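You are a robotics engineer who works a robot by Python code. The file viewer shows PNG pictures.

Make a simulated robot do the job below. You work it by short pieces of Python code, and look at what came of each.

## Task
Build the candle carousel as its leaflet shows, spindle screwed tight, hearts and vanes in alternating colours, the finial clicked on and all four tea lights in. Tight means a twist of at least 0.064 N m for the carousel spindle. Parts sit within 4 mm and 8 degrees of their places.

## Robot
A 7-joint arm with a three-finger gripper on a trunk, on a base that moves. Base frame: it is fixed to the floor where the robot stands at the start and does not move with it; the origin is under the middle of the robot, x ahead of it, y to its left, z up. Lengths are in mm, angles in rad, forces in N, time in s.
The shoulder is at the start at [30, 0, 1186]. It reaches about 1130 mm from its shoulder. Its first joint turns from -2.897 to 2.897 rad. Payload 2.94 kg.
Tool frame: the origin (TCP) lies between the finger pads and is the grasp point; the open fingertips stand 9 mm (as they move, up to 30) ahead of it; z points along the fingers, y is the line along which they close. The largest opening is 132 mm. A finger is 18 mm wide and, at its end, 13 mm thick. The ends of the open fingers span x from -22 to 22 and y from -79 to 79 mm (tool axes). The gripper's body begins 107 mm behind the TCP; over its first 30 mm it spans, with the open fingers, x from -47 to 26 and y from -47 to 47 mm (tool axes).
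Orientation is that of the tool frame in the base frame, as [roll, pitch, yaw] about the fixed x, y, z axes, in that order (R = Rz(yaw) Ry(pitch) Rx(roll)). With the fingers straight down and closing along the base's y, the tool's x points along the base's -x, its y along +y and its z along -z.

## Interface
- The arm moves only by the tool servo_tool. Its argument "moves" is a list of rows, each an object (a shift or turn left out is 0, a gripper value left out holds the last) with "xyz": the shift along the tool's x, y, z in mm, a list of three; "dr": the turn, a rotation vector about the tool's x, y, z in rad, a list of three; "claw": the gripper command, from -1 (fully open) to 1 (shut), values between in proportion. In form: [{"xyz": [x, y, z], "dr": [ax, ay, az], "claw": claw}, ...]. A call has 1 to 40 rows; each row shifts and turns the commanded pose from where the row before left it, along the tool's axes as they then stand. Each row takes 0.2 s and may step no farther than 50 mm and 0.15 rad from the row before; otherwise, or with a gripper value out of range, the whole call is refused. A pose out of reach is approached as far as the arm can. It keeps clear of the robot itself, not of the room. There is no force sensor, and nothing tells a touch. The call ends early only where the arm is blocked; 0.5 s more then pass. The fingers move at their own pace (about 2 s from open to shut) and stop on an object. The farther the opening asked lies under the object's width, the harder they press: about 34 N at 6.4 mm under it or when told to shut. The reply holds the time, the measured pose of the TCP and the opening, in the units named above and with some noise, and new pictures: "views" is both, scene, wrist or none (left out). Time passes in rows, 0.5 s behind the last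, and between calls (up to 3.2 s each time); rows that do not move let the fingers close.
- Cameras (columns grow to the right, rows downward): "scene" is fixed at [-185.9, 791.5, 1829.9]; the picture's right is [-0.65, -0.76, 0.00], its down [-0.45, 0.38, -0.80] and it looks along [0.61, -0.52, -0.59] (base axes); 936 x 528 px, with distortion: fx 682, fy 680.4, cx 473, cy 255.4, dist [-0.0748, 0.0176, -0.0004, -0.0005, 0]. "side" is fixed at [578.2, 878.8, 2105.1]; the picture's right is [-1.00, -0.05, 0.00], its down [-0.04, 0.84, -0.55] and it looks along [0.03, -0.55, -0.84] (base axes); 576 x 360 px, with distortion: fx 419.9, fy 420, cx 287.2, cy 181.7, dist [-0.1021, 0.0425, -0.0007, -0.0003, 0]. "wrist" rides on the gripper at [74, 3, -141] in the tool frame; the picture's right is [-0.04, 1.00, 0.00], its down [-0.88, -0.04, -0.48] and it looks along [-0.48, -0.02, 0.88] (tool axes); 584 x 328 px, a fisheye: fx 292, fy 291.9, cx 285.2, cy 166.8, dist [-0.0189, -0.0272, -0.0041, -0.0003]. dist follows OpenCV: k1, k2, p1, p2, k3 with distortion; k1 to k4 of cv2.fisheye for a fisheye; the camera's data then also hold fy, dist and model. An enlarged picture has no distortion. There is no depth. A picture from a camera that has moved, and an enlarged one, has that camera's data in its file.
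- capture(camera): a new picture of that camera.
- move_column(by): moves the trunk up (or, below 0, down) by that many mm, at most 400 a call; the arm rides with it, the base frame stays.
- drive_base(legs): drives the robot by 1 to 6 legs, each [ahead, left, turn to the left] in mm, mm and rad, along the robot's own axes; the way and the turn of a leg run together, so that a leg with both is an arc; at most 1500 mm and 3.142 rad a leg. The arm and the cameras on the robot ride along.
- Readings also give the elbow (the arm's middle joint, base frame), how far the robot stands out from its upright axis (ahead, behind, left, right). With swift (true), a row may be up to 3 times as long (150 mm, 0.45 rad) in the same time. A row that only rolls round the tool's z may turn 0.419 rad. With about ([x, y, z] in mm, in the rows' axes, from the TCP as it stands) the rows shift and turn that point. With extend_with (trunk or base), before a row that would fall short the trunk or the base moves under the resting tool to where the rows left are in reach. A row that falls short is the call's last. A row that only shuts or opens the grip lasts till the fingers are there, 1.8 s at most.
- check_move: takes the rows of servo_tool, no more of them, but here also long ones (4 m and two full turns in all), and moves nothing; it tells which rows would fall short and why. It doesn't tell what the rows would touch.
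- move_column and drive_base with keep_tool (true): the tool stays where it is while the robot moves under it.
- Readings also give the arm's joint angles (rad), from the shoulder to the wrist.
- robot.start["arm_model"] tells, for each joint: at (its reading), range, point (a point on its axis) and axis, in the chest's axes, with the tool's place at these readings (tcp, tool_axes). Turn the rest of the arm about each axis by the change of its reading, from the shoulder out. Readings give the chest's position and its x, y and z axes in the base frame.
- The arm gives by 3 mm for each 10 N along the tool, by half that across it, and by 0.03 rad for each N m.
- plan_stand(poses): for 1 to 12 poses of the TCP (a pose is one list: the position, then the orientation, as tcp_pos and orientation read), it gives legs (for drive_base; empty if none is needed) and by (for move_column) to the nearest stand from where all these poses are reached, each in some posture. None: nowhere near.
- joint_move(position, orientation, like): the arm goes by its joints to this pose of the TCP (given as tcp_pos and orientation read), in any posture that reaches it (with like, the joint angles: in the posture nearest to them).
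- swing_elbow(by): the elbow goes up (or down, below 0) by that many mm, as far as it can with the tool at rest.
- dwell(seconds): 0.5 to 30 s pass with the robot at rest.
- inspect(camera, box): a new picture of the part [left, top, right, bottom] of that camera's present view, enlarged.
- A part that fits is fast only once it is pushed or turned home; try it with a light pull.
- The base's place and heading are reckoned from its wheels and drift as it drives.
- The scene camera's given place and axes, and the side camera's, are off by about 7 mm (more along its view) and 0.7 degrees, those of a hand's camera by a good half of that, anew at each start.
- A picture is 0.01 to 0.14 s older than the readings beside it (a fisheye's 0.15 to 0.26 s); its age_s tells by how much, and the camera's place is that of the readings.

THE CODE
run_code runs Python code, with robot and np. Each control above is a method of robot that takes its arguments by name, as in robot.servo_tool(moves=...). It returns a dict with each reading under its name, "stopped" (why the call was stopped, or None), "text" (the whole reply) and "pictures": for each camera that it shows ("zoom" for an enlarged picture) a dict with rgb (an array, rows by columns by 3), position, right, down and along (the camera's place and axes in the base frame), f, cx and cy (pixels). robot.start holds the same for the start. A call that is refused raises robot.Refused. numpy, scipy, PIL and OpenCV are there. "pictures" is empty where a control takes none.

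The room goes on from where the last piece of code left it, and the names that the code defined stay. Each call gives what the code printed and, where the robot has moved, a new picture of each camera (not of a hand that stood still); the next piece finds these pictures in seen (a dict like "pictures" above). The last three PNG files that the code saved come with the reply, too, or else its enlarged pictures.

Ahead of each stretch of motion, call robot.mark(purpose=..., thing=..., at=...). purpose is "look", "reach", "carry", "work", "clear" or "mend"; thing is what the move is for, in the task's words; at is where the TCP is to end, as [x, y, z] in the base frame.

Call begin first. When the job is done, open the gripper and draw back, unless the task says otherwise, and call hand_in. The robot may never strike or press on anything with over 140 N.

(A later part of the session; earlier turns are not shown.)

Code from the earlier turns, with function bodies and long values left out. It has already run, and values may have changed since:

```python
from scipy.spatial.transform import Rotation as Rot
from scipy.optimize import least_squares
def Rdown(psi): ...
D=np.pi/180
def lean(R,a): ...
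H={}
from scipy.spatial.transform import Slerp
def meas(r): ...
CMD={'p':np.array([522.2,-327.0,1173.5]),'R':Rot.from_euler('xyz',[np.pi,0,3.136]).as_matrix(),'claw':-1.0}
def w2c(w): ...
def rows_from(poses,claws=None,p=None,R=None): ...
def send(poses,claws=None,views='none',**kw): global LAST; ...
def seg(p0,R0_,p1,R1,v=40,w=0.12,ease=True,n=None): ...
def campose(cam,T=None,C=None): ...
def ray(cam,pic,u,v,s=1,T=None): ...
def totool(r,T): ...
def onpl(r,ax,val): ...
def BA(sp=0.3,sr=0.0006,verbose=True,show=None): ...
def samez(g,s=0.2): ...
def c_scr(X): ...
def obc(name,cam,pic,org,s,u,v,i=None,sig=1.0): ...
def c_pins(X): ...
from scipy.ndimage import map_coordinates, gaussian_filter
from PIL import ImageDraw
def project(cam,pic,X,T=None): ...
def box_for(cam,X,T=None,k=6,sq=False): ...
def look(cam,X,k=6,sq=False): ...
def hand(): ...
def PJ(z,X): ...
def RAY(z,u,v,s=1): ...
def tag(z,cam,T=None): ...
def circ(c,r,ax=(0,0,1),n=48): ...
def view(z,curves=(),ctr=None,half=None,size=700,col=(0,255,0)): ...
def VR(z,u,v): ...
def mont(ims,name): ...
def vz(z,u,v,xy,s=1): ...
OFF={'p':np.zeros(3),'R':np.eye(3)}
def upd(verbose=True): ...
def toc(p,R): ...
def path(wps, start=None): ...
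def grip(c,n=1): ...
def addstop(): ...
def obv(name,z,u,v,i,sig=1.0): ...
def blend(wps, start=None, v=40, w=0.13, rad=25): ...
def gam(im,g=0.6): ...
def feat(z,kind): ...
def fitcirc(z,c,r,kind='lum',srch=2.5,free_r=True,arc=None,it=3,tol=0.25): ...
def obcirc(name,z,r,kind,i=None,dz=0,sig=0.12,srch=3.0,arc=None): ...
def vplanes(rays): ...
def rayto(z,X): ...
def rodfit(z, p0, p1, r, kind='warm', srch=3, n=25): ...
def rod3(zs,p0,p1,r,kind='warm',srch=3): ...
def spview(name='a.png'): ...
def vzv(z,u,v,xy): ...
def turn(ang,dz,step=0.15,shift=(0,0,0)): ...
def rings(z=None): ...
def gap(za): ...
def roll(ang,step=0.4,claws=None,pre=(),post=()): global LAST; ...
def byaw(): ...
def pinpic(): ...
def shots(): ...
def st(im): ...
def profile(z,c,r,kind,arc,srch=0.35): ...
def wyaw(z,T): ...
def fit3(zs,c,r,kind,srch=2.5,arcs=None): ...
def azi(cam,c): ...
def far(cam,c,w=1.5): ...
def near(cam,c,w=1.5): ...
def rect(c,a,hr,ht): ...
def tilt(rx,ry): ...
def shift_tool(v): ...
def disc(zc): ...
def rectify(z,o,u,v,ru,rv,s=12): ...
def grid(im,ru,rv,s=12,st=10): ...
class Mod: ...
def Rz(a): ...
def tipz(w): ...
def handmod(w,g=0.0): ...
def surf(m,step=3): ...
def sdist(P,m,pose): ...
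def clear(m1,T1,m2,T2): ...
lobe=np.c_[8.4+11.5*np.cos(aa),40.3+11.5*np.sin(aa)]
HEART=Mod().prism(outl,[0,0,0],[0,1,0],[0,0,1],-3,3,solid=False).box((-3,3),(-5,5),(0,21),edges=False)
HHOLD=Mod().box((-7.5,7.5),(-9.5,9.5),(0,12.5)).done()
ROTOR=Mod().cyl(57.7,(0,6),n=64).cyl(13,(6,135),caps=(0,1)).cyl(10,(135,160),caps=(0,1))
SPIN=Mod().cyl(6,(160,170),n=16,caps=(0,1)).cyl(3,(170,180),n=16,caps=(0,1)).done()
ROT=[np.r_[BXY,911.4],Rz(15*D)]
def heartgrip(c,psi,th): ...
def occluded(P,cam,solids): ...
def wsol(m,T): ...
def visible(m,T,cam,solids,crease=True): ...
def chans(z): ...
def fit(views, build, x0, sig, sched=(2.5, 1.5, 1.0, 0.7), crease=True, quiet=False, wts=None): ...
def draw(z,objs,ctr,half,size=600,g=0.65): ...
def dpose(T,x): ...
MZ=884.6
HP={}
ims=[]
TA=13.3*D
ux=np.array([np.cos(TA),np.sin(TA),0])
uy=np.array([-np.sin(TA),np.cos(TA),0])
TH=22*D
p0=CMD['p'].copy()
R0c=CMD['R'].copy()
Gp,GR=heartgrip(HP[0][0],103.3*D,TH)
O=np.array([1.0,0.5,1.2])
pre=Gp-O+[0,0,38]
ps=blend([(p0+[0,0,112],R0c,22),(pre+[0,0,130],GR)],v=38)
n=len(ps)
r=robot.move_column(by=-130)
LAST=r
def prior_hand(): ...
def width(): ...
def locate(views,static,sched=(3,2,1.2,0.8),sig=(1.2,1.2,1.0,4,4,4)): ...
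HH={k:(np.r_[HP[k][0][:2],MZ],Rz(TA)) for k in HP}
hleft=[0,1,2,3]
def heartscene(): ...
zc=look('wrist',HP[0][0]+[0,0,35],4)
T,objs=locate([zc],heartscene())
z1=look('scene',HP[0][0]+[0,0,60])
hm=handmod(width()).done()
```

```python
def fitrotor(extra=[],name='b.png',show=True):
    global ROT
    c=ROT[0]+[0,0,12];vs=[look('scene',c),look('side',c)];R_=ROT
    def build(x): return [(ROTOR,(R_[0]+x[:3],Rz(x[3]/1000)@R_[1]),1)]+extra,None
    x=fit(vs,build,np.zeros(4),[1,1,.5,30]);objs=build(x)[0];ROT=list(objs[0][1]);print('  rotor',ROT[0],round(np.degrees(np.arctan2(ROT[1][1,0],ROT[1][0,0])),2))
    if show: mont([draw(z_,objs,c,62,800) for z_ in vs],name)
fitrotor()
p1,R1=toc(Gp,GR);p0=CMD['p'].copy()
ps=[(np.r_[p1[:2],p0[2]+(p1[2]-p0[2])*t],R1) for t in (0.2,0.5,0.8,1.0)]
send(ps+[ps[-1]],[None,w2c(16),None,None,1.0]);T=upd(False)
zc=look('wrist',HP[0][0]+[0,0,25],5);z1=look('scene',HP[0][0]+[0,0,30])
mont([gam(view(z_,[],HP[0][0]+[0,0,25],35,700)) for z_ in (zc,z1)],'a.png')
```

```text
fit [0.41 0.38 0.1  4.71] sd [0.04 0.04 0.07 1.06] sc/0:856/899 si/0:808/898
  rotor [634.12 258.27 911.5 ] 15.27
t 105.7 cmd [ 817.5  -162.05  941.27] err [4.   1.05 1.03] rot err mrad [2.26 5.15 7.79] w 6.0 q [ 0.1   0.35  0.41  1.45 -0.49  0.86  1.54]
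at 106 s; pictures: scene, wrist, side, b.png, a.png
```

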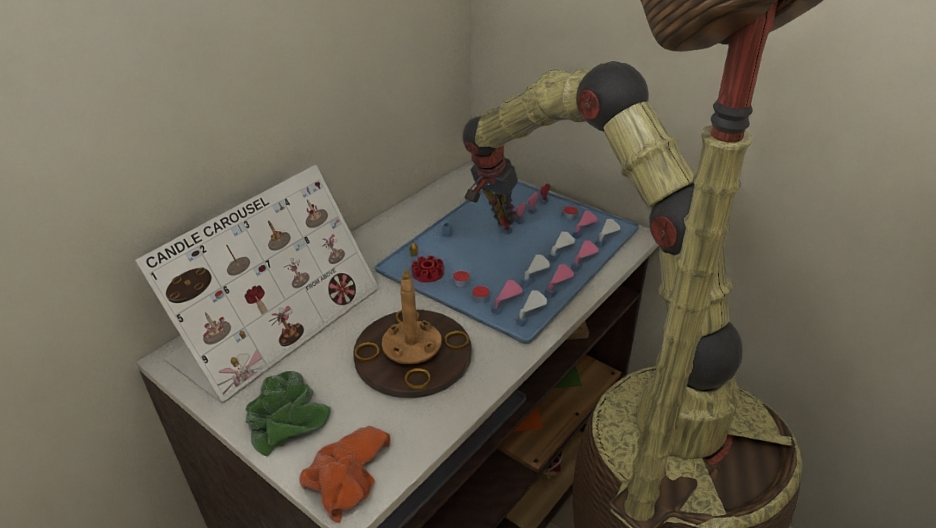

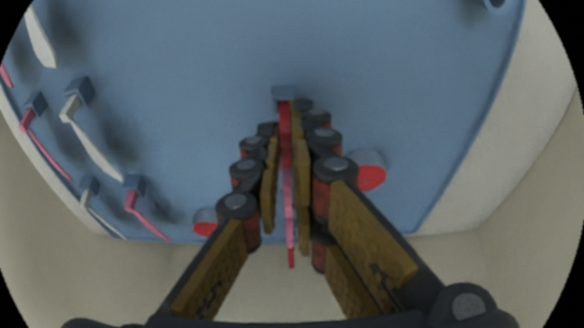

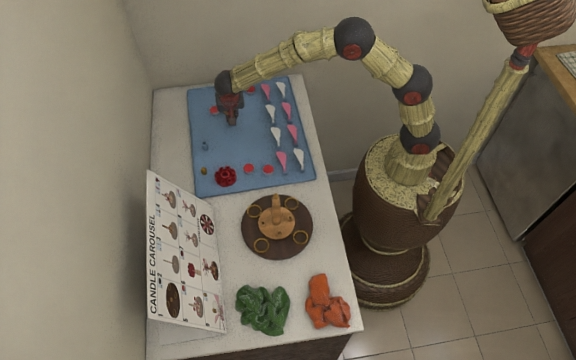

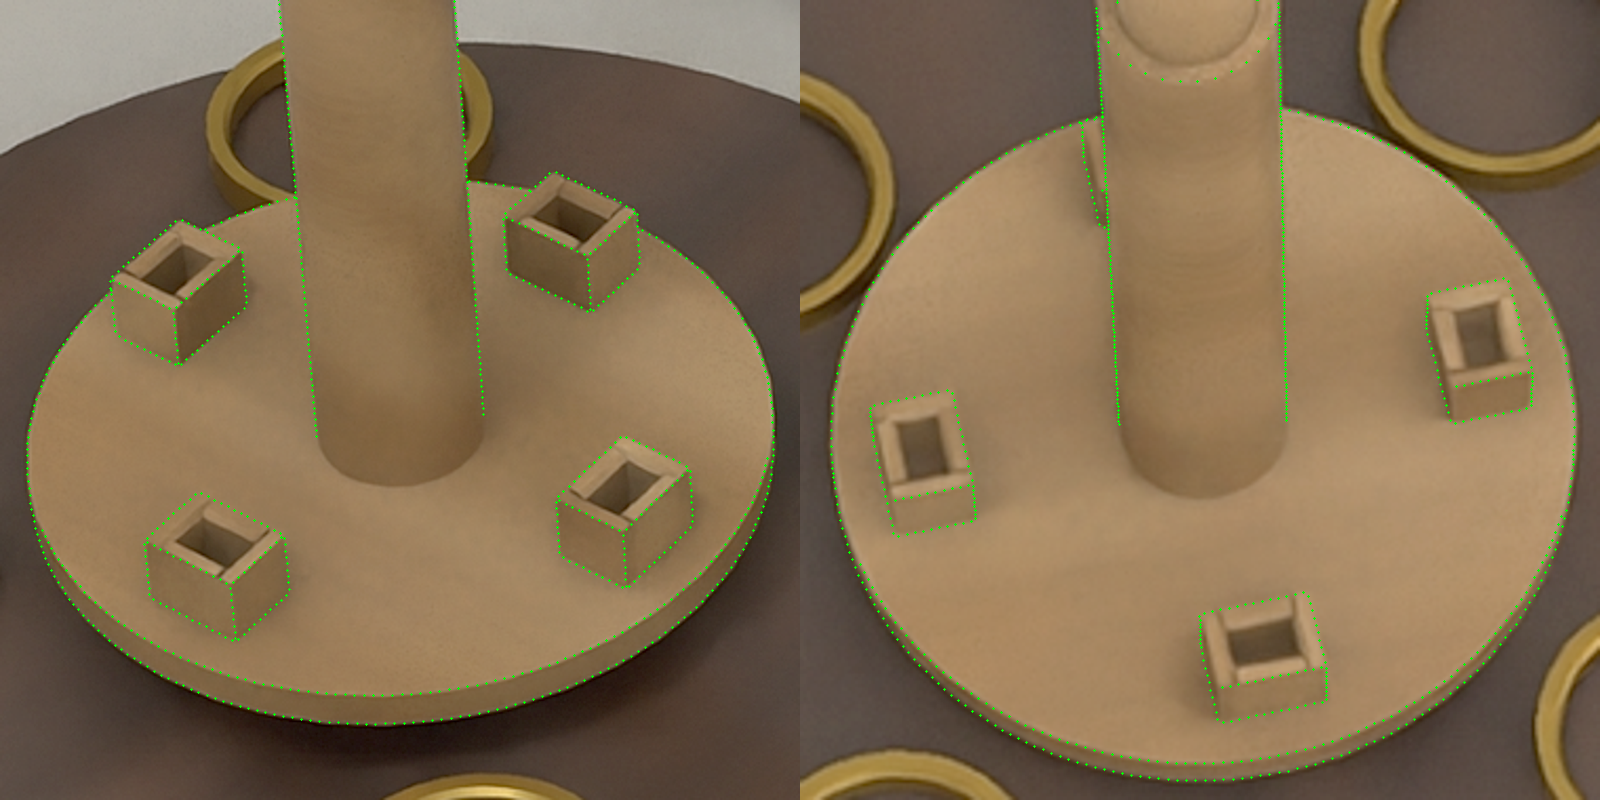

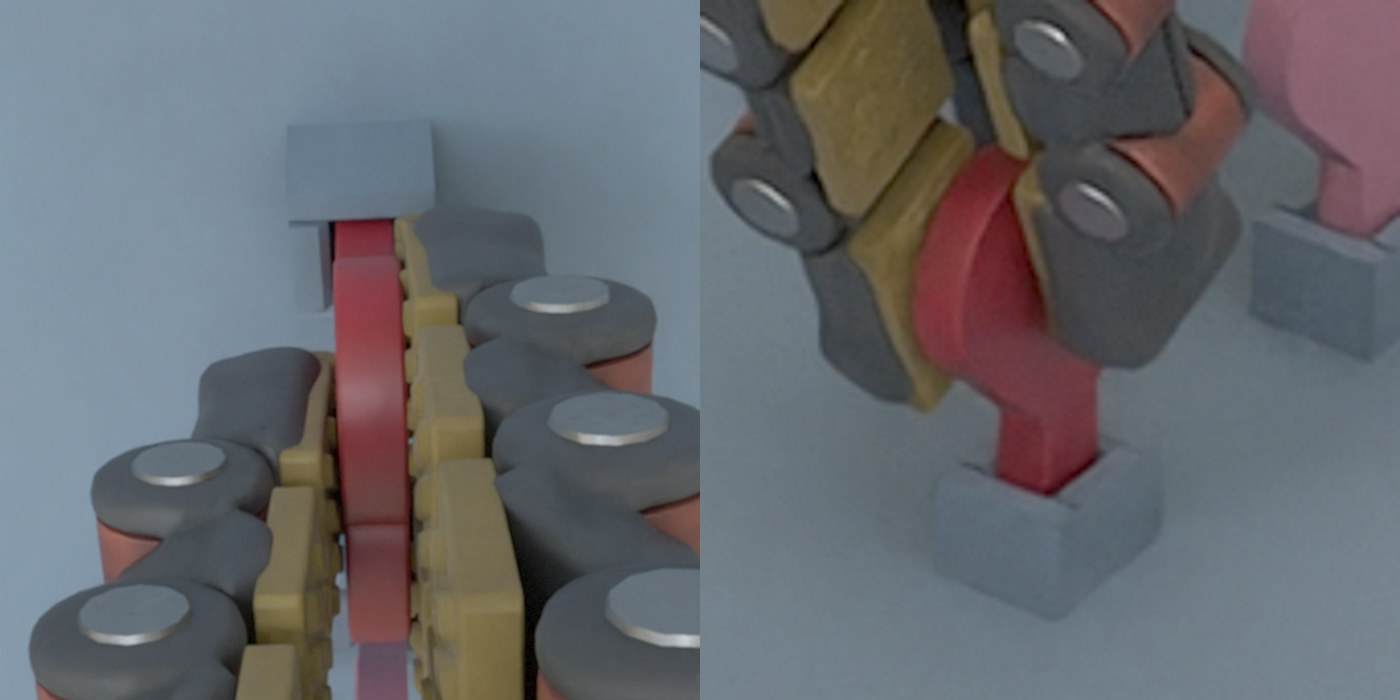

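```python
def mul(A,B): return A[0]+A[1]@B[0],A[1]@B[1]
def inv(A): return -A[1].T@A[0],A[1].T
def rotaz(): return np.arctan2(ROT[1][1,0],ROT[1][0,0])
LEAF=Mod().prism([(0,0),(175,265),(185,265),(185,0)],[820,215,883],[0.974,0.226,0],[0,0,1],-450,0)
PLACED=[]
def obstacles(): return [('rotor',ROTOR,ROT),('spindle',SPIN,ROT),('leaflet',LEAF,(np.zeros(3),np.eye(3)))]+PLACED
def pathcheck(ps,w,held=None,off=(1.5,0.8,1.2),extra=[],skip=0):
    hm=handmod(w);best={};prev=(CMD['p'],CMD['R'])
    for i,(p,R) in enumerate(ps):
        for t in (0.5,1.0):
            Tt=(prev[0]+(p-prev[0])*t+off,prev[1]@Rot.from_rotvec(t*Rot.from_matrix(prev[1].T@R).as_rotvec()).as_matrix())
            for n,m,T in obstacles()+extra:
                if np.linalg.norm((Tt[0]-T[0])[:2])>260 and n!='leaflet': continue
                d=clear(hm,Tt,m,T)
                if held is not None and i<len(ps)-skip: d=min(d,clear(held[0],mul(Tt,held[1]),m,T))
                if d<best.get(n,(1e9,))[0]: best[n]=(round(float(d),1),i)
        prev=(p,R)
    print('  clearance',{k:v for k,v in best.items() if v[0]<40},'rows',len(ps));return min([v[0] for v in best.values()]+[99])
def hsock(k):
    a=rotaz()+k*np.pi/2;return ROT[0]+np.array([44*np.cos(a),44*np.sin(a),5.4])
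def heart_carry(k,psi,via):
    global INH,HT
    R=lean(Rdown(psi),-TH);HT=(hsock(k),Rz(psi-np.pi/2))
    Tg=mul(HT,inv(INH));tg=Tg[0]-OB;Rt=ROB.T@Tg[1];p0=CMD['p'].copy();R0c=CMD['R'].copy()
    ps=seg(p0,R0c,p0+[0,0,16],R0c,v=8,ease=False)
    ps+=blend([(p0+[0,0,70],R0c,40)]+[(tg+np.array(v[0],float),Rt if len(v)<3 else v[2],v[1]) for v in via]+[(tg+[0,0,17.5],Rt)],start=ps[-1],v=38)
    return ps
INH=mul(inv((Gp,GR)),HP[0]);hleft.remove(0)
OB=np.array([1.2,0.8,1.2]);ROB=tilt(0,4)
a=rotaz()+np.pi;er=np.array([np.cos(a),np.sin(a),0]);et=np.array([-er[1],er[0],0])
ps=heart_carry(2,rotaz()+np.pi/2,[(er*55+et*110+[0,0,55],60),(er*45+[0,0,45],25),([0,0,36],12)])
pathcheck(ps,6,(HEART,INH),skip=1)
print(robot.check_move(moves=rows_from(ps))['text'])
```

```text
clearance {'rotor': (4.7, 18), 'spindle': (9.6, 17)} rows 19
every row is in reach
at 106 s; pictures: scene, wrist, side
```

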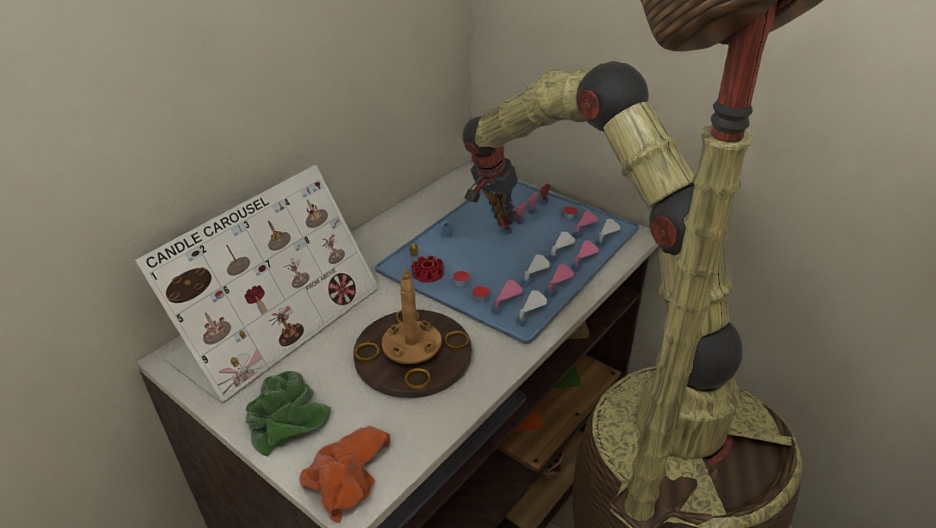

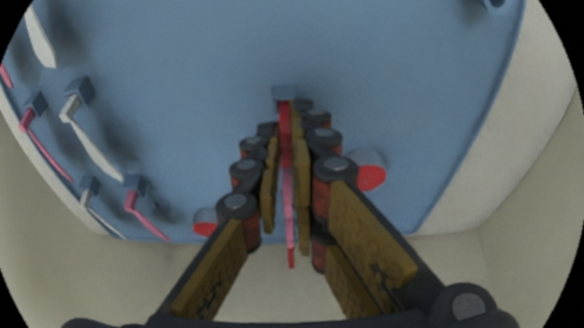

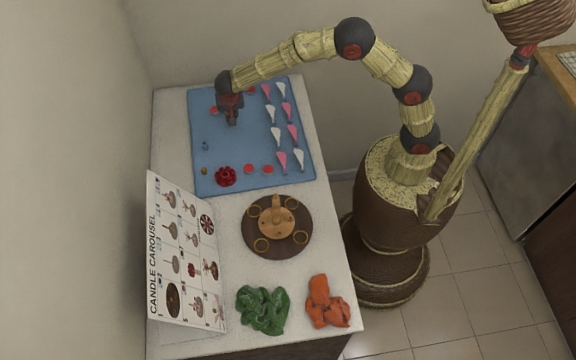

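```python
def flow(wps,start=None,w=0.135,acc=14.,v0=6.,v1=4.):
    # wps: (position, rotation, corner radius, speed in mm per row on the way to it)
    p,R=(CMD['p'],CMD['R']) if start is None else start
    P=[np.array(p,float)]+[np.array(a[0],float) for a in wps];Rs_=[R]+[a[1] for a in wps];pts=[P[0]];us=[0.]
    for k in range(1,len(P)):
        x0,u0=pts[-1],us[-1]
        if k<len(P)-1:
            la,lb=np.linalg.norm(P[k]-P[k-1]),np.linalg.norm(P[k+1]-P[k]);rr=wps[k-1][2];a=min(rr,la/2);b=min(rr,lb/2)
            A=P[k]-(P[k]-P[k-1])*a/max(la,1e-9);B=P[k]+(P[k+1]-P[k])*b/max(lb,1e-9);ua,ub=k-a/max(la,1e-9),k+b/max(lb,1e-9)
            for t in np.linspace(0,1,60)[1:]: pts.append(x0+(A-x0)*t);us.append(u0+(ua-u0)*t)
            for t in np.linspace(0,1,30)[1:]: pts.append((1-t)**2*A+2*t*(1-t)*P[k]+t*t*B);us.append(ua+(ub-ua)*t)
        else:
            for t in np.linspace(0,1,60)[1:]: pts.append(x0+(P[k]-x0)*t);us.append(u0+(k-u0)*t)
    pts=np.array(pts);us=np.clip(us,0,len(P)-1);sl=Slerp(np.arange(len(P)),Rot.from_matrix(np.array(Rs_)));rr=sl(us)
    ds=np.linalg.norm(np.diff(pts,axis=0),axis=1)+1e-9;da=(rr[:-1].inv()*rr[1:]).magnitude()
    v=np.array([wps[min(int(u),len(wps)-1)][3] for u in (us[:-1]+us[1:])/2],float);v=np.minimum(v,ds/(da/w+1e-12));v[0]=min(v[0],v0);v[-1]=min(v[-1],v1)
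    for i in range(1,len(v)): v[i]=min(v[i],np.sqrt(v[i-1]**2+2*acc*ds[i]))
    for i in range(len(v)-2,-1,-1): v[i]=min(v[i],np.sqrt(v[i+1]**2+2*acc*ds[i]))
    c=np.r_[0,np.cumsum(ds/v)];n=max(1,int(np.ceil(c[-1])));s=np.arange(1,n+1)/n*c[-1]
    return [(np.array([np.interp(t,c,pts[:,j]) for j in range(3)]),sl([float(np.interp(t,c,us))]).as_matrix()[0]) for t in s]
def heart_carry(k,psi,via):
    global HT
    HT=(hsock(k),Rz(psi-np.pi/2));Tg=mul(HT,inv(INH));tg=Tg[0]-OB;Rt=ROB.T@Tg[1];p0=CMD['p'].copy();R0c=CMD['R'].copy()
    return flow([(p0+[0,0,18],R0c,3,10),(p0+[0,0,75],R0c,40,40)]+[(tg+np.array(v[0],float),Rt if len(v)<4 else v[3],v[1],v[2]) for v in via]+[(tg+[0,0,17.5],Rt,0,9)])
def align(model,target,static,ctr,sched=(2.5,1.5,1.0,0.7),half=30,name='a.png',isig=(1.2,.3,1.2,8,25,8),tsig=25,cams=('scene','side','wrist'),rotor=True):
    # joint fit: hand pose, the part's pose in the hand, and the rotor's turn
    global INH,ROT,TH_
    T0_=prior_hand();hm=handmod(width(),0.8);vs=[look(c,ctr,5 if c=='wrist' else 6) for c in cams];I0=INH;R_=list(ROT)
    def build(x):
        T=dpose(T0_,x[:6]);I=dpose(I0,x[6:12]);Rr=(R_[0]+np.r_[x[13:15],0],Rz(x[12]/1000)@R_[1])
        return [(model,mul(T,I),1)]+[(m,mul(Rr,Tm),u) for m,Tm,u in static]+[(hm,T,0)],T
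    x=fit(vs,build,np.zeros(15),[1.2,1.2,1,4,4,4]+list(isig)+[tsig,.4,.4],sched);objs,T=build(x)
    INH=dpose(I0,x[6:12]);ROT=[R_[0]+np.r_[x[13:15],0],Rz(x[12]/1000)@R_[1]];TH_=T
    OFF['p']=T[0]-CMD['p'];OFF['R']=T[1]@CMD['R'].T
    Tt=target();P=objs[0][1];e=P[0]-Tt[0];er_=Rot.from_matrix(P[1]@Tt[1].T).as_rotvec()
    print('  off',OFF['p'],1000*Rot.from_matrix(OFF['R']).as_rotvec(),'rotor',round(np.degrees(rotaz()),2),'| part - place',e,'mrad',1000*er_)
    mont([draw(z_,objs,ctr,half,600) for z_ in vs],name);return e,er_,P
I3=(np.zeros(3),np.eye(3))
ps=heart_carry(2,rotaz()+np.pi/2,[(er*55+et*110+[0,0,55],60,42),(er*40+[0,0,45],25,36),([0,0,36],12,16)])
if pathcheck(ps,6,(HEART,INH),skip=1)>3:
    robot.mark(purpose='carry',thing='red heart',at=list(mul(HT,inv(INH))[0]))
    send(ps)
    RSTAT=[(ROTOR,I3,1),(SPIN,I3,0)]
    tgt=lambda:(hsock(2),Rz(rotaz()))
    e,er_,P=align(HEART,tgt,RSTAT,hsock(2)+[0,0,22])
```

```text
clearance {'rotor': (4.7, 21), 'spindle': (9.2, 21)} rows 22
t 110.6 cmd [588.5  253.11 991.75] err [2.6  1.69 0.75] rot err mrad [0.36 2.57 4.29] w 6.0 q [-0.75  0.06  0.47  1.69 -0.38  1.14  2.24]  
  fit [ -1.33  -0.84  -0.25  -1.07  -0.63  -1.05   0.09   0.02  -1.41   0.23 -34.65  -2.17   0.22  -0.06   0.02] sd [0.26 0.36 0.46 3.2  3.21 3.19 0.2  0.11 0.57 2.83 5.73 6.42 1.3  0.03 0.03] sc/0:66/98 sc/1:580/628 si/0:5/7 si/1:599/690 wr/0:59/80 wr/1:131/140
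  off [0.99 0.84 0.83] [-2.24  2.34  2.39] rotor 15.28 | part - place [-0.18  0.5  18.42] mrad [-35.92  -9.84   4.08]
at 111 s; pictures: scene, wrist, side, a.png
```

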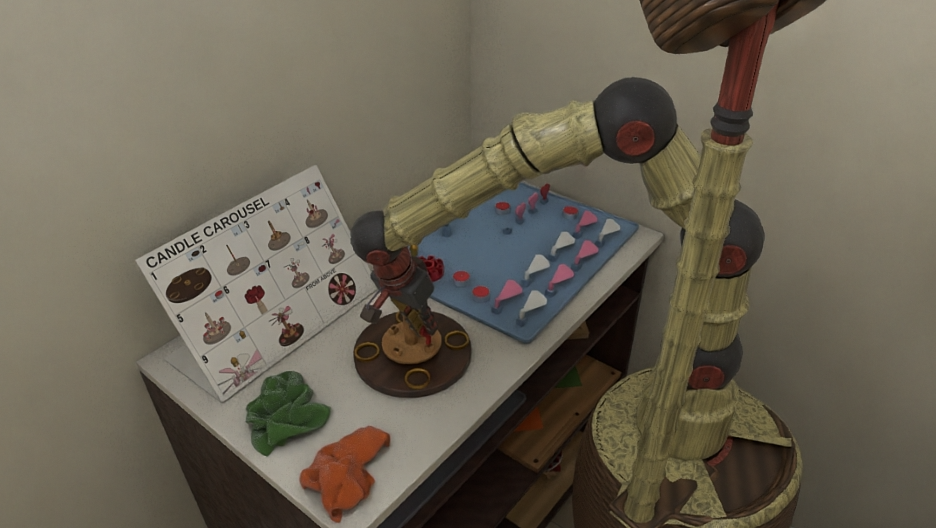

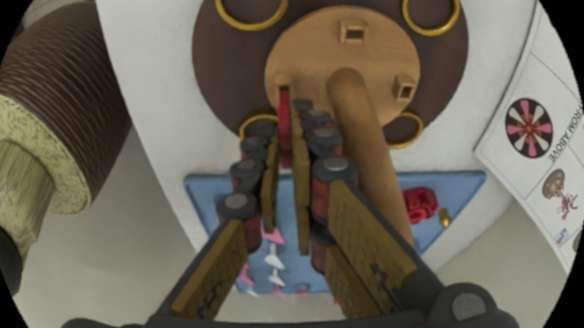

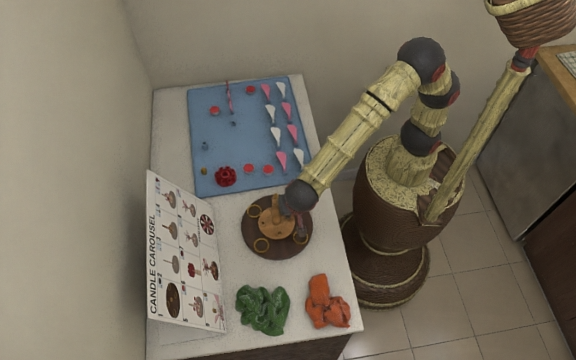

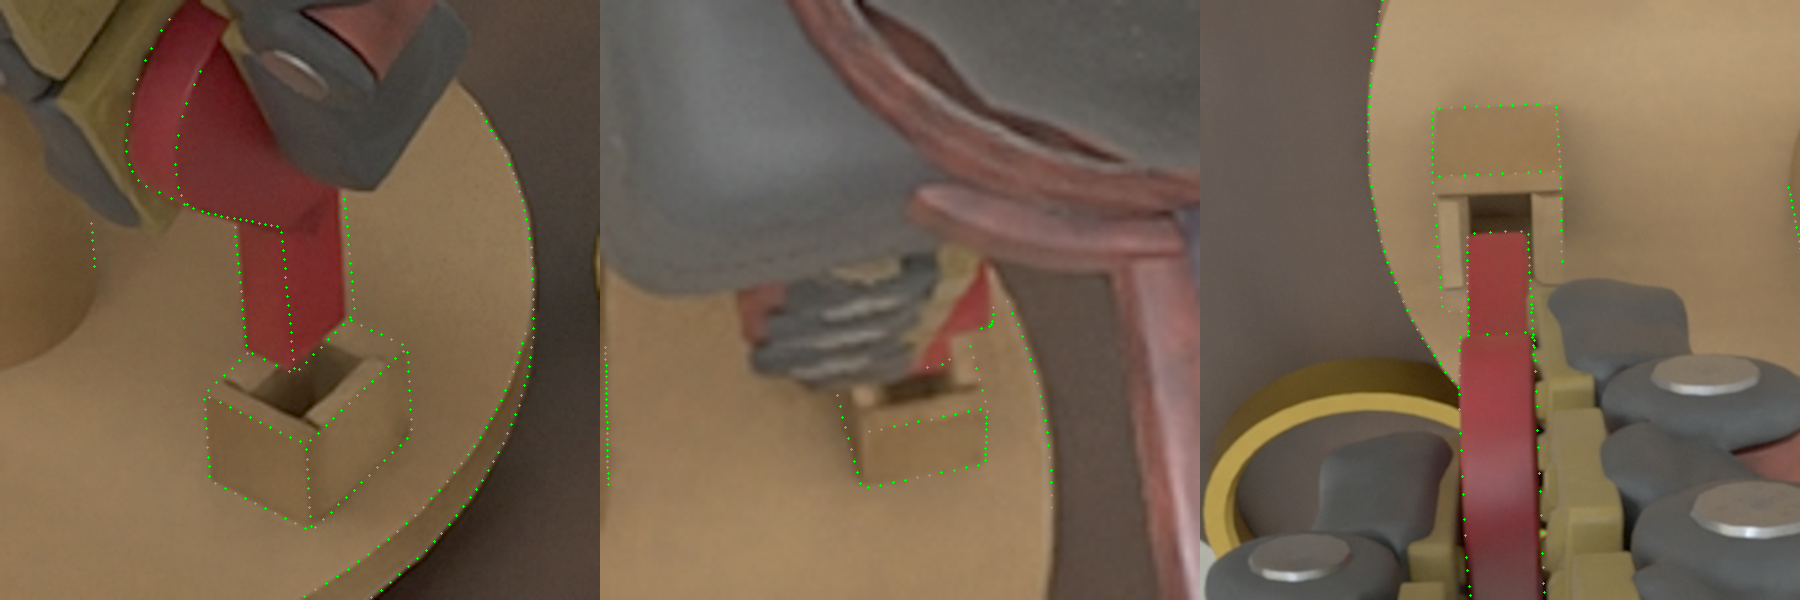

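```python
half=np.vstack([[4.8,0.7],[4.8,20.5],lobe[:-1]]);outl=np.vstack([half,[[0,48.2]],(half*[-1,1])[::-1]])
HEART=Mod().prism(outl,[0,0,0],[0,1,0],[0,0,1],-2.9,2.9,solid=False).box((-2.9,2.9),(-4.8,4.8),(0.7,21),edges=False)
for sg in (1,-1): HEART.prism(np.vstack([[[0,20.5],[4.8,20.5]],lobe[:-1],[[0,48.2]]])*[sg,1],[0,0,0],[0,1,0],[0,0,1],-2.9,2.9,edges=False)
HEART.done()
INH=mul(inv((Gp,GR)),HP[0])
e,er_,P=align(HEART,tgt,RSTAT,hsock(2)+[0,0,30],half=38,isig=(1.2,.3,1.2,8,10,8))
```

```text
fit [ -1.32  -0.6   -0.05  -2.13   0.02  -0.04   0.85  -0.05  -1.34  -0.76 -13.87   2.01   0.05  -0.06   0.07] sd [0.26 0.38 0.51 3.27 3.2  3.3  0.21 0.1  0.62 2.75 5.5  4.86 1.31 0.03 0.03] sc/0:79/97 sc/1:583/627 si/0:7/7 si/1:594/690 wr/0:62/87 wr/1:115/130
  off [0.99 1.08 1.03] [-3.31  2.98  3.4 ] rotor 15.29 | part - place [-0.4   1.25 18.28] mrad [-16.29  -6.1    1.57]
at 111 s; pictures: a.png
```

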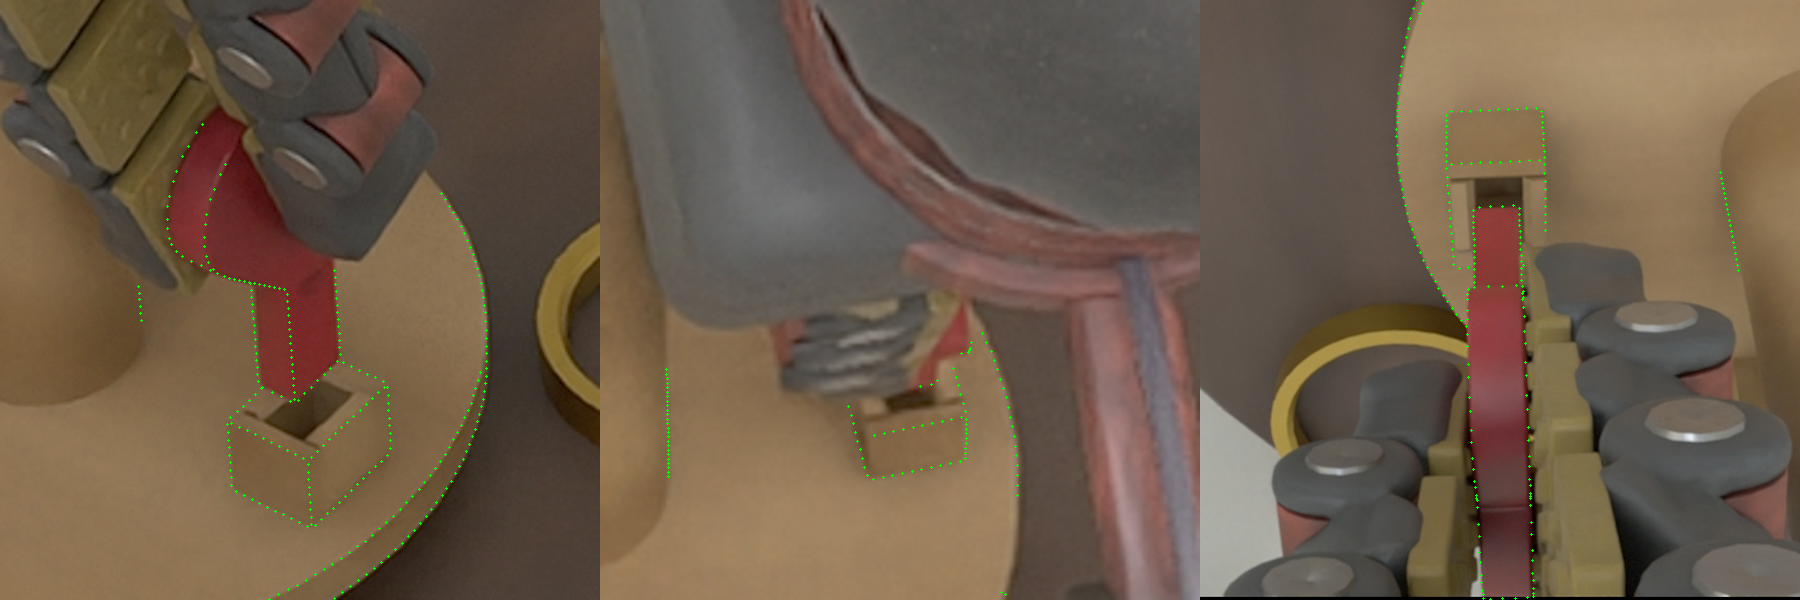

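```python
def insert(e,er_,P,depths,kr=0.7,kp=1.0):
    # move the held part by -e sideways, turn it by -er_ about its foot, then go down by the depths
    dR=Rot.from_rotvec(-kr*er_).as_matrix();c=P[0]-OFF['p'];p=c+dR@(CMD['p']-c)-kp*np.r_[e[:2],0];R=dR@CMD['R']
    return send([(p+[0,0,-d],R) for d in depths])
robot.mark(purpose='work',thing='red heart',at=list(mul(HT,inv(INH))[0]))
insert(e,er_,P,[1.5,4,6.5,9,12,15,18,20,21.3],kp=0.85)
e,er_,P=align(HEART,tgt,RSTAT,hsock(2)+[0,0,22],half=38,isig=(.5,.3,.8,8,10,8),tsig=40,sched=(3,2,1.2,.7))
```

```text
t 112.5 cmd [589.09 251.39 970.52] err [0.91 1.71 3.28] rot err mrad [-2.35  0.66  2.41] w 6.0 q [-0.74  0.06  0.48  1.7  -0.38  1.1   2.24]  
  fit [-0.18 -0.3   0.26 -0.2   0.29 -0.9  -0.02 -0.12 -0.43  1.95 -2.86  1.6  -5.14 -0.24 -0.17] sd [0.23 0.33 0.43 3.49 3.51 3.42 0.28 0.16 0.52 3.77 7.15 5.09 1.43 0.04 0.04] sc/0:49/56 sc/1:479/588 si/0:3/4 si/1:505/661 wr/0:44/69 wr/1:95/100
  off [1.11 0.8  3.58] [-2.62  0.42  2.56] rotor 14.99 | part - place [ 0.35 -0.01 -0.07] mrad [-7.31 -3.9   2.52]
at 113 s; pictures: scene, wrist, side, a.png
```

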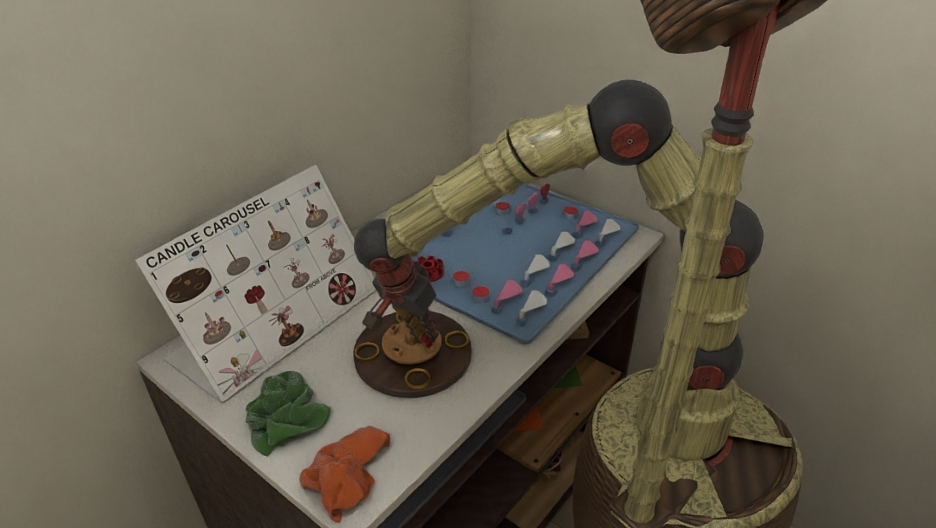

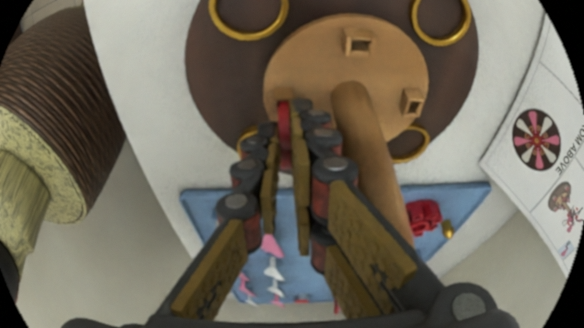

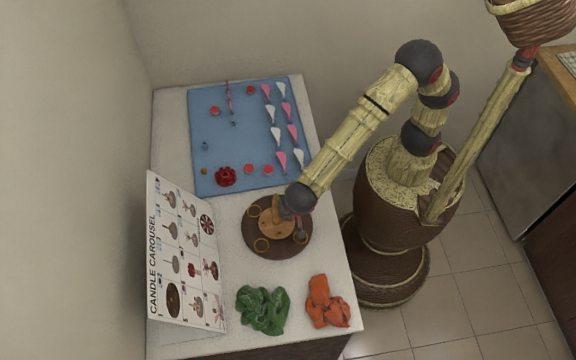

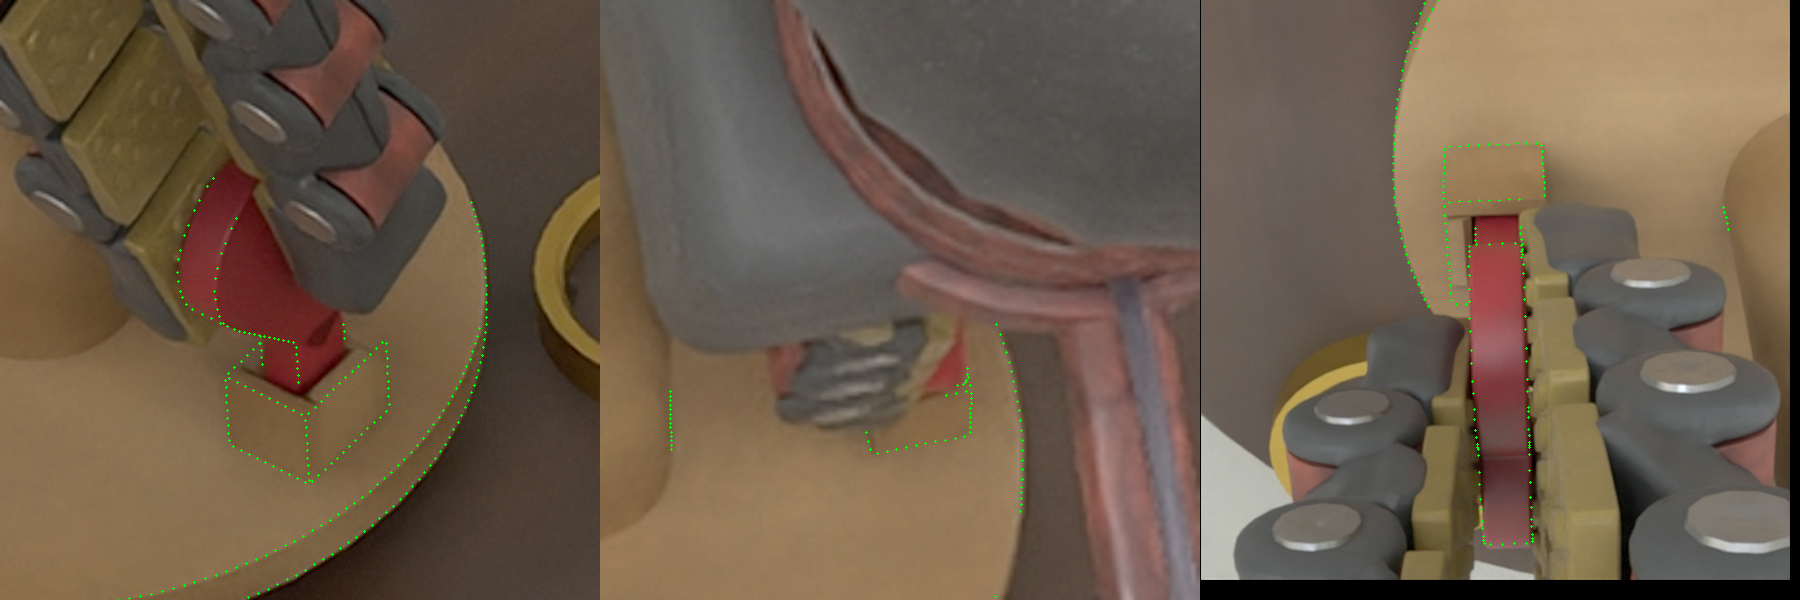

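```python
p0=CMD['p'].copy();R=CMD['R']
send([(p0+[0,0,2.5],R),(p0+[0,0,5.0],R)])
def heights(model,Tpart,ctr,static,name='a.png',half=38):
    # how high the part and the rotor stand now, from the fixed cameras and the wrist
    T0_=prior_hand();hm=handmod(width(),0.8);vs=[look(c,ctr) for c in ('scene','side')];R_=list(ROT)
    def build(x):
        Rr=(R_[0]+x[:3],Rz(x[3]/1000)@R_[1]);return [(model,dpose(Tpart,x[4:10]),1)]+[(m,mul(Rr,Tm),u) for m,Tm,u in static]+[(hm,T0_,0)],None
    x=fit(vs,build,np.zeros(10),[.4,.4,2,20,.4,.4,2,10,10,10],(3,2,1.2,.7));objs=build(x)[0]
    print('  rotor up',round(x[2],2),'part up',round(x[6],2));mont([draw(z_,objs,ctr,half,700) for z_ in vs],name);return x
x=heights(HEART,tgt(),hsock(2)+[0,0,15],RSTAT)
```

```text
t 113.3 cmd [589.09 251.39 975.52] err [1.51 1.11 0.48] rot err mrad [-1.39  0.92  3.41] w 6.0 q [-0.74  0.06  0.48  1.7  -0.38  1.1   2.24]  
  fit [ 0.22  0.14  0.02 -0.24  0.24  0.06  0.66  0.89  5.23 -0.22] sd [0.05 0.05 0.08 1.37 0.31 0.26 0.48 6.98 7.83 9.12] sc/0:50/61 sc/1:555/599 si/0:4/4 si/1:569/663
  rotor up 0.02 part up 0.66
at 113 s; pictures: scene, wrist, side, a.png
```

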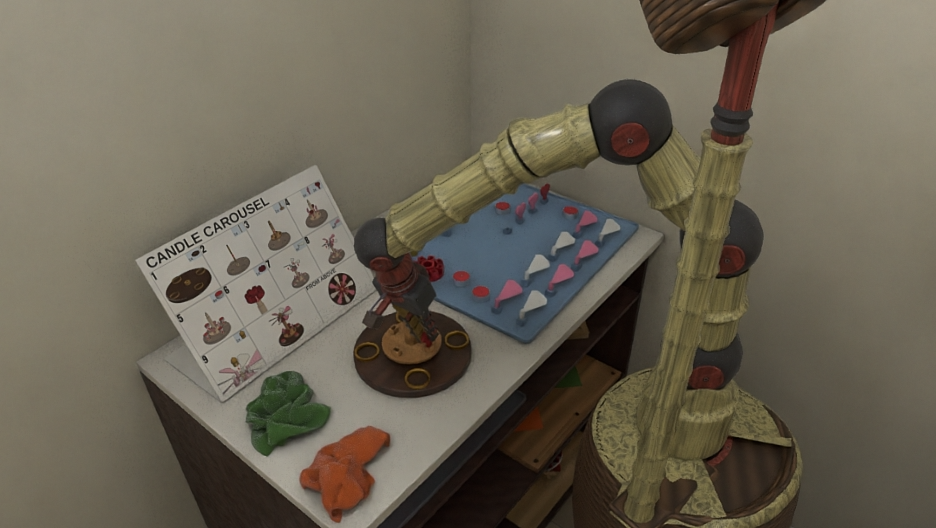

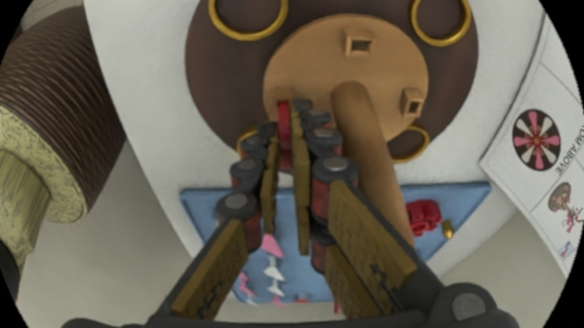

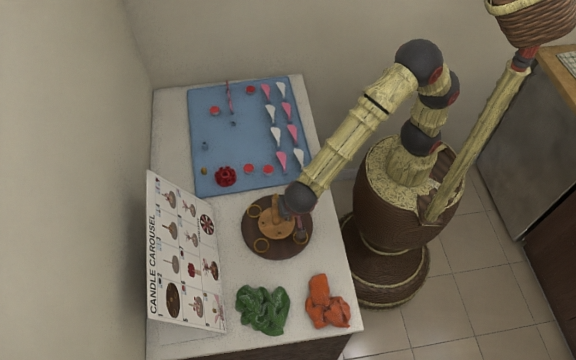

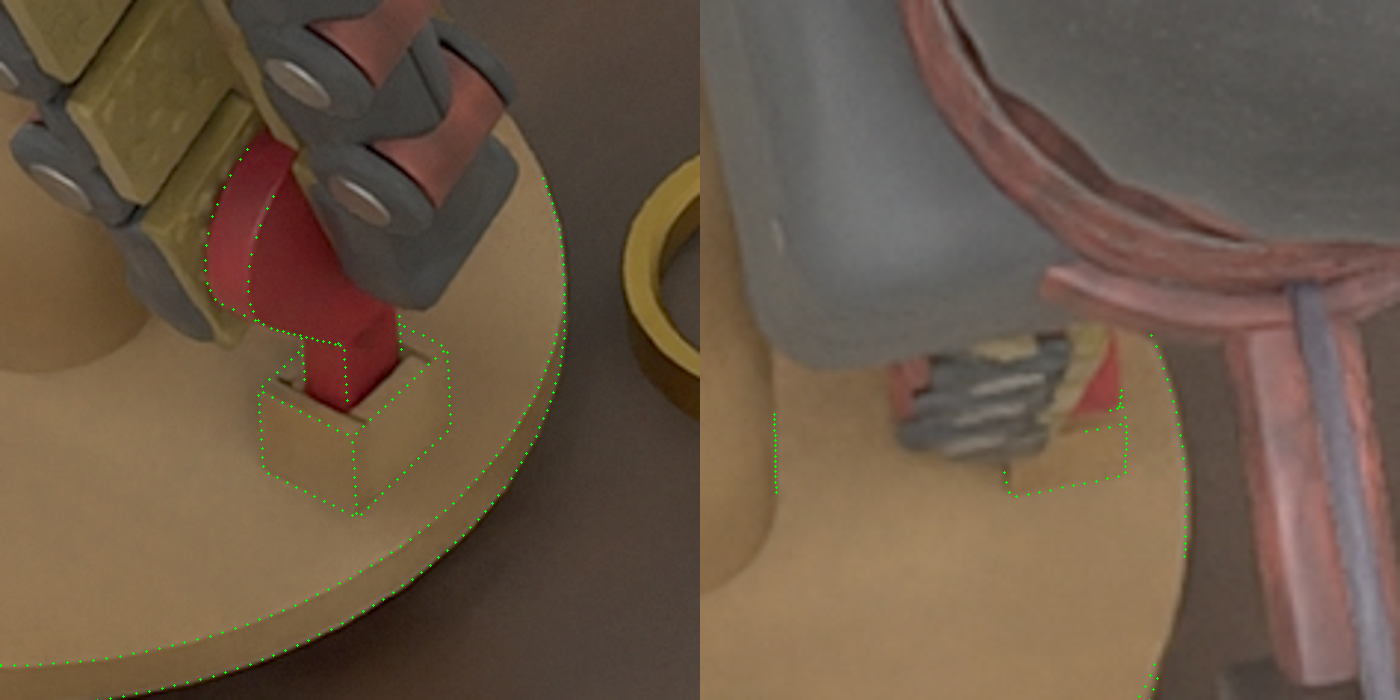

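```python
send([(CMD['p']+[0,0,2.3],CMD['R'])])
x=heights(HEART,tgt(),hsock(2)+[0,0,15],RSTAT);rings()
```

```text
t 113.7 cmd [589.09 251.39 977.82] err [1.41 2.81 0.18] rot err mrad [-1.93  2.88  2.61] w 6.0 q [-0.74  0.06  0.48  1.7  -0.38  1.1   2.24]  
  fit [ 0.23  0.11  0.05  3.55  0.28  0.08  2.78  1.21  5.01 -0.1 ] sd [0.05 0.05 0.08 1.33 0.32 0.26 0.5  6.88 7.9  9.15] sc/0:51/64 sc/1:565/601 si/0:2/3 si/1:572/662
  rotor up 0.05 part up 2.78
  base centre [633.75 257.89] yaw 60.05 150.11
at 114 s; pictures: scene, wrist, side, a.png
```

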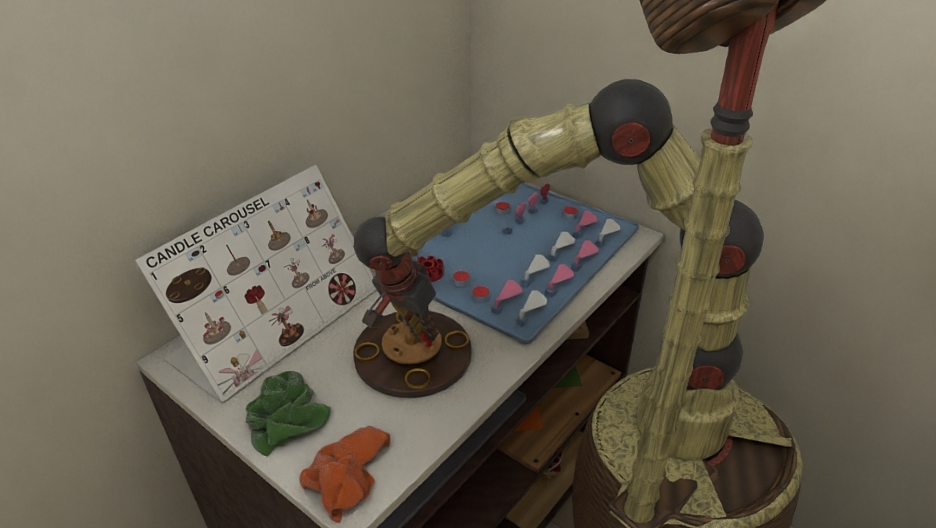

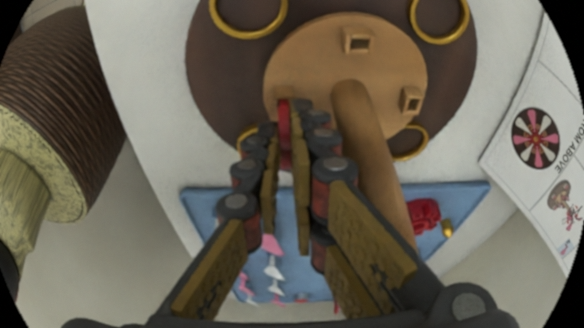

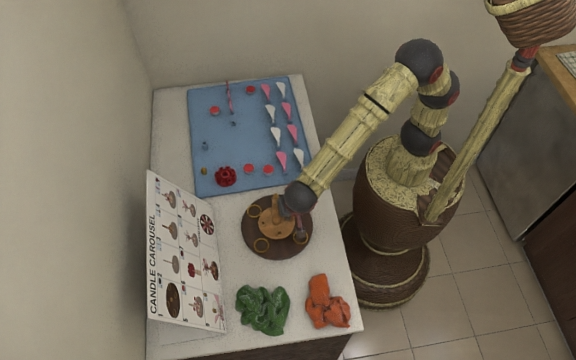

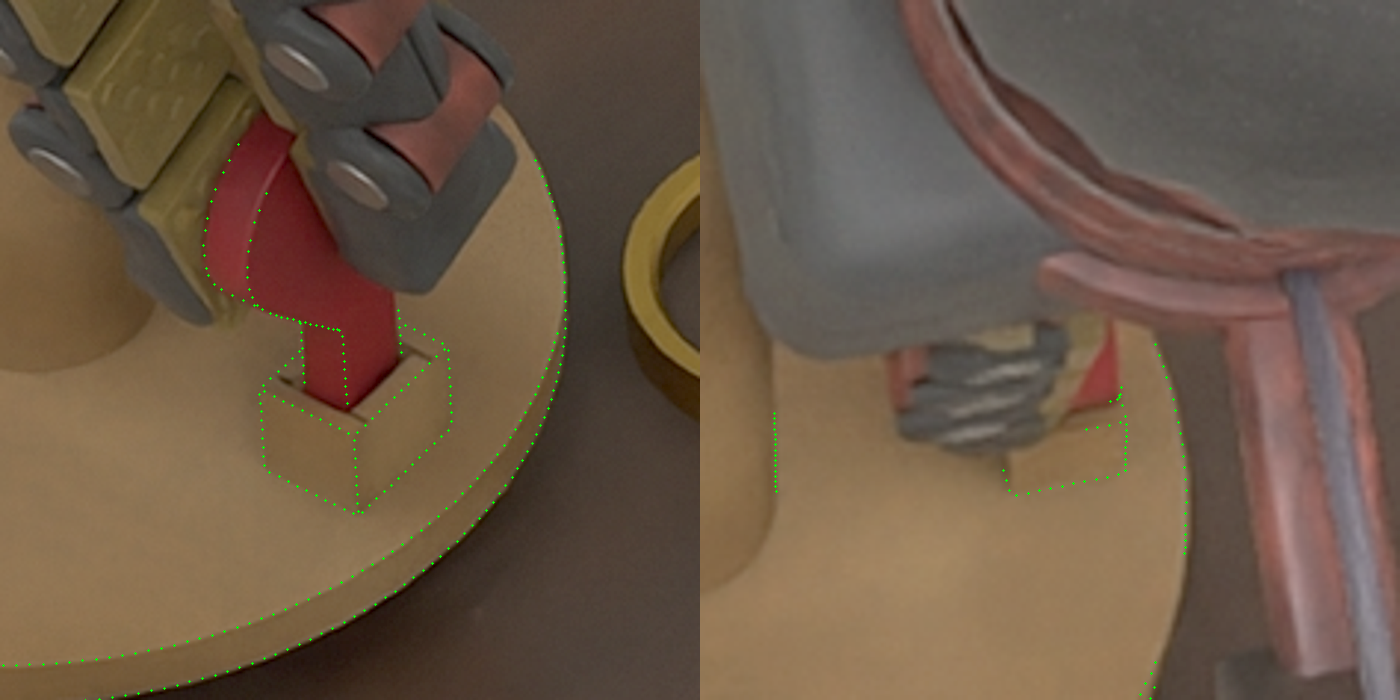

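```python
p0=CMD['p'].copy();R=CMD['R']
send([(p0+[0,0,d],R) for d in (4,8,11)])
e,er_,P=align(HEART,tgt,RSTAT,hsock(2)+[0,0,25],half=38,isig=(.5,.3,.8,8,10,8),name='b.png')
if np.abs(e[:2]).max()<1.5:
    insert(e,0*er_,P,[2,4.5,8,12,16,19,21,22.5],kp=0.5)
    x=heights(HEART,tgt(),hsock(2)+[0,0,15],RSTAT)
```

```text
t 114.8 cmd [589.09 251.39 988.82] err [1.71 2.61 0.68] rot err mrad [-1.39  0.92  3.41] w 6.0 q [-0.74  0.05  0.47  1.69 -0.37  1.13  2.23]  
  fit [-0.43 -0.14 -0.81  2.73 -1.08  1.42 -0.18 -0.02  0.19  1.    0.01  0.65  8.77  0.12  0.03] sd [0.24 0.34 0.44 3.37 3.15 3.23 0.2  0.09 0.51 2.57 5.67 5.47 1.33 0.03 0.03] sc/0:79/98 sc/1:574/620 si/0:8/9 si/1:586/679 wr/0:70/80 wr/1:119/133
  off [1.04 2.16 0.32] [ 1.32 -0.14  5.36] rotor 15.49 | part - place [ 0.14  1.69 14.84] mrad [-3.52 -3.81 -4.43]
at 115 s; pictures: scene, wrist, side, b.png
```

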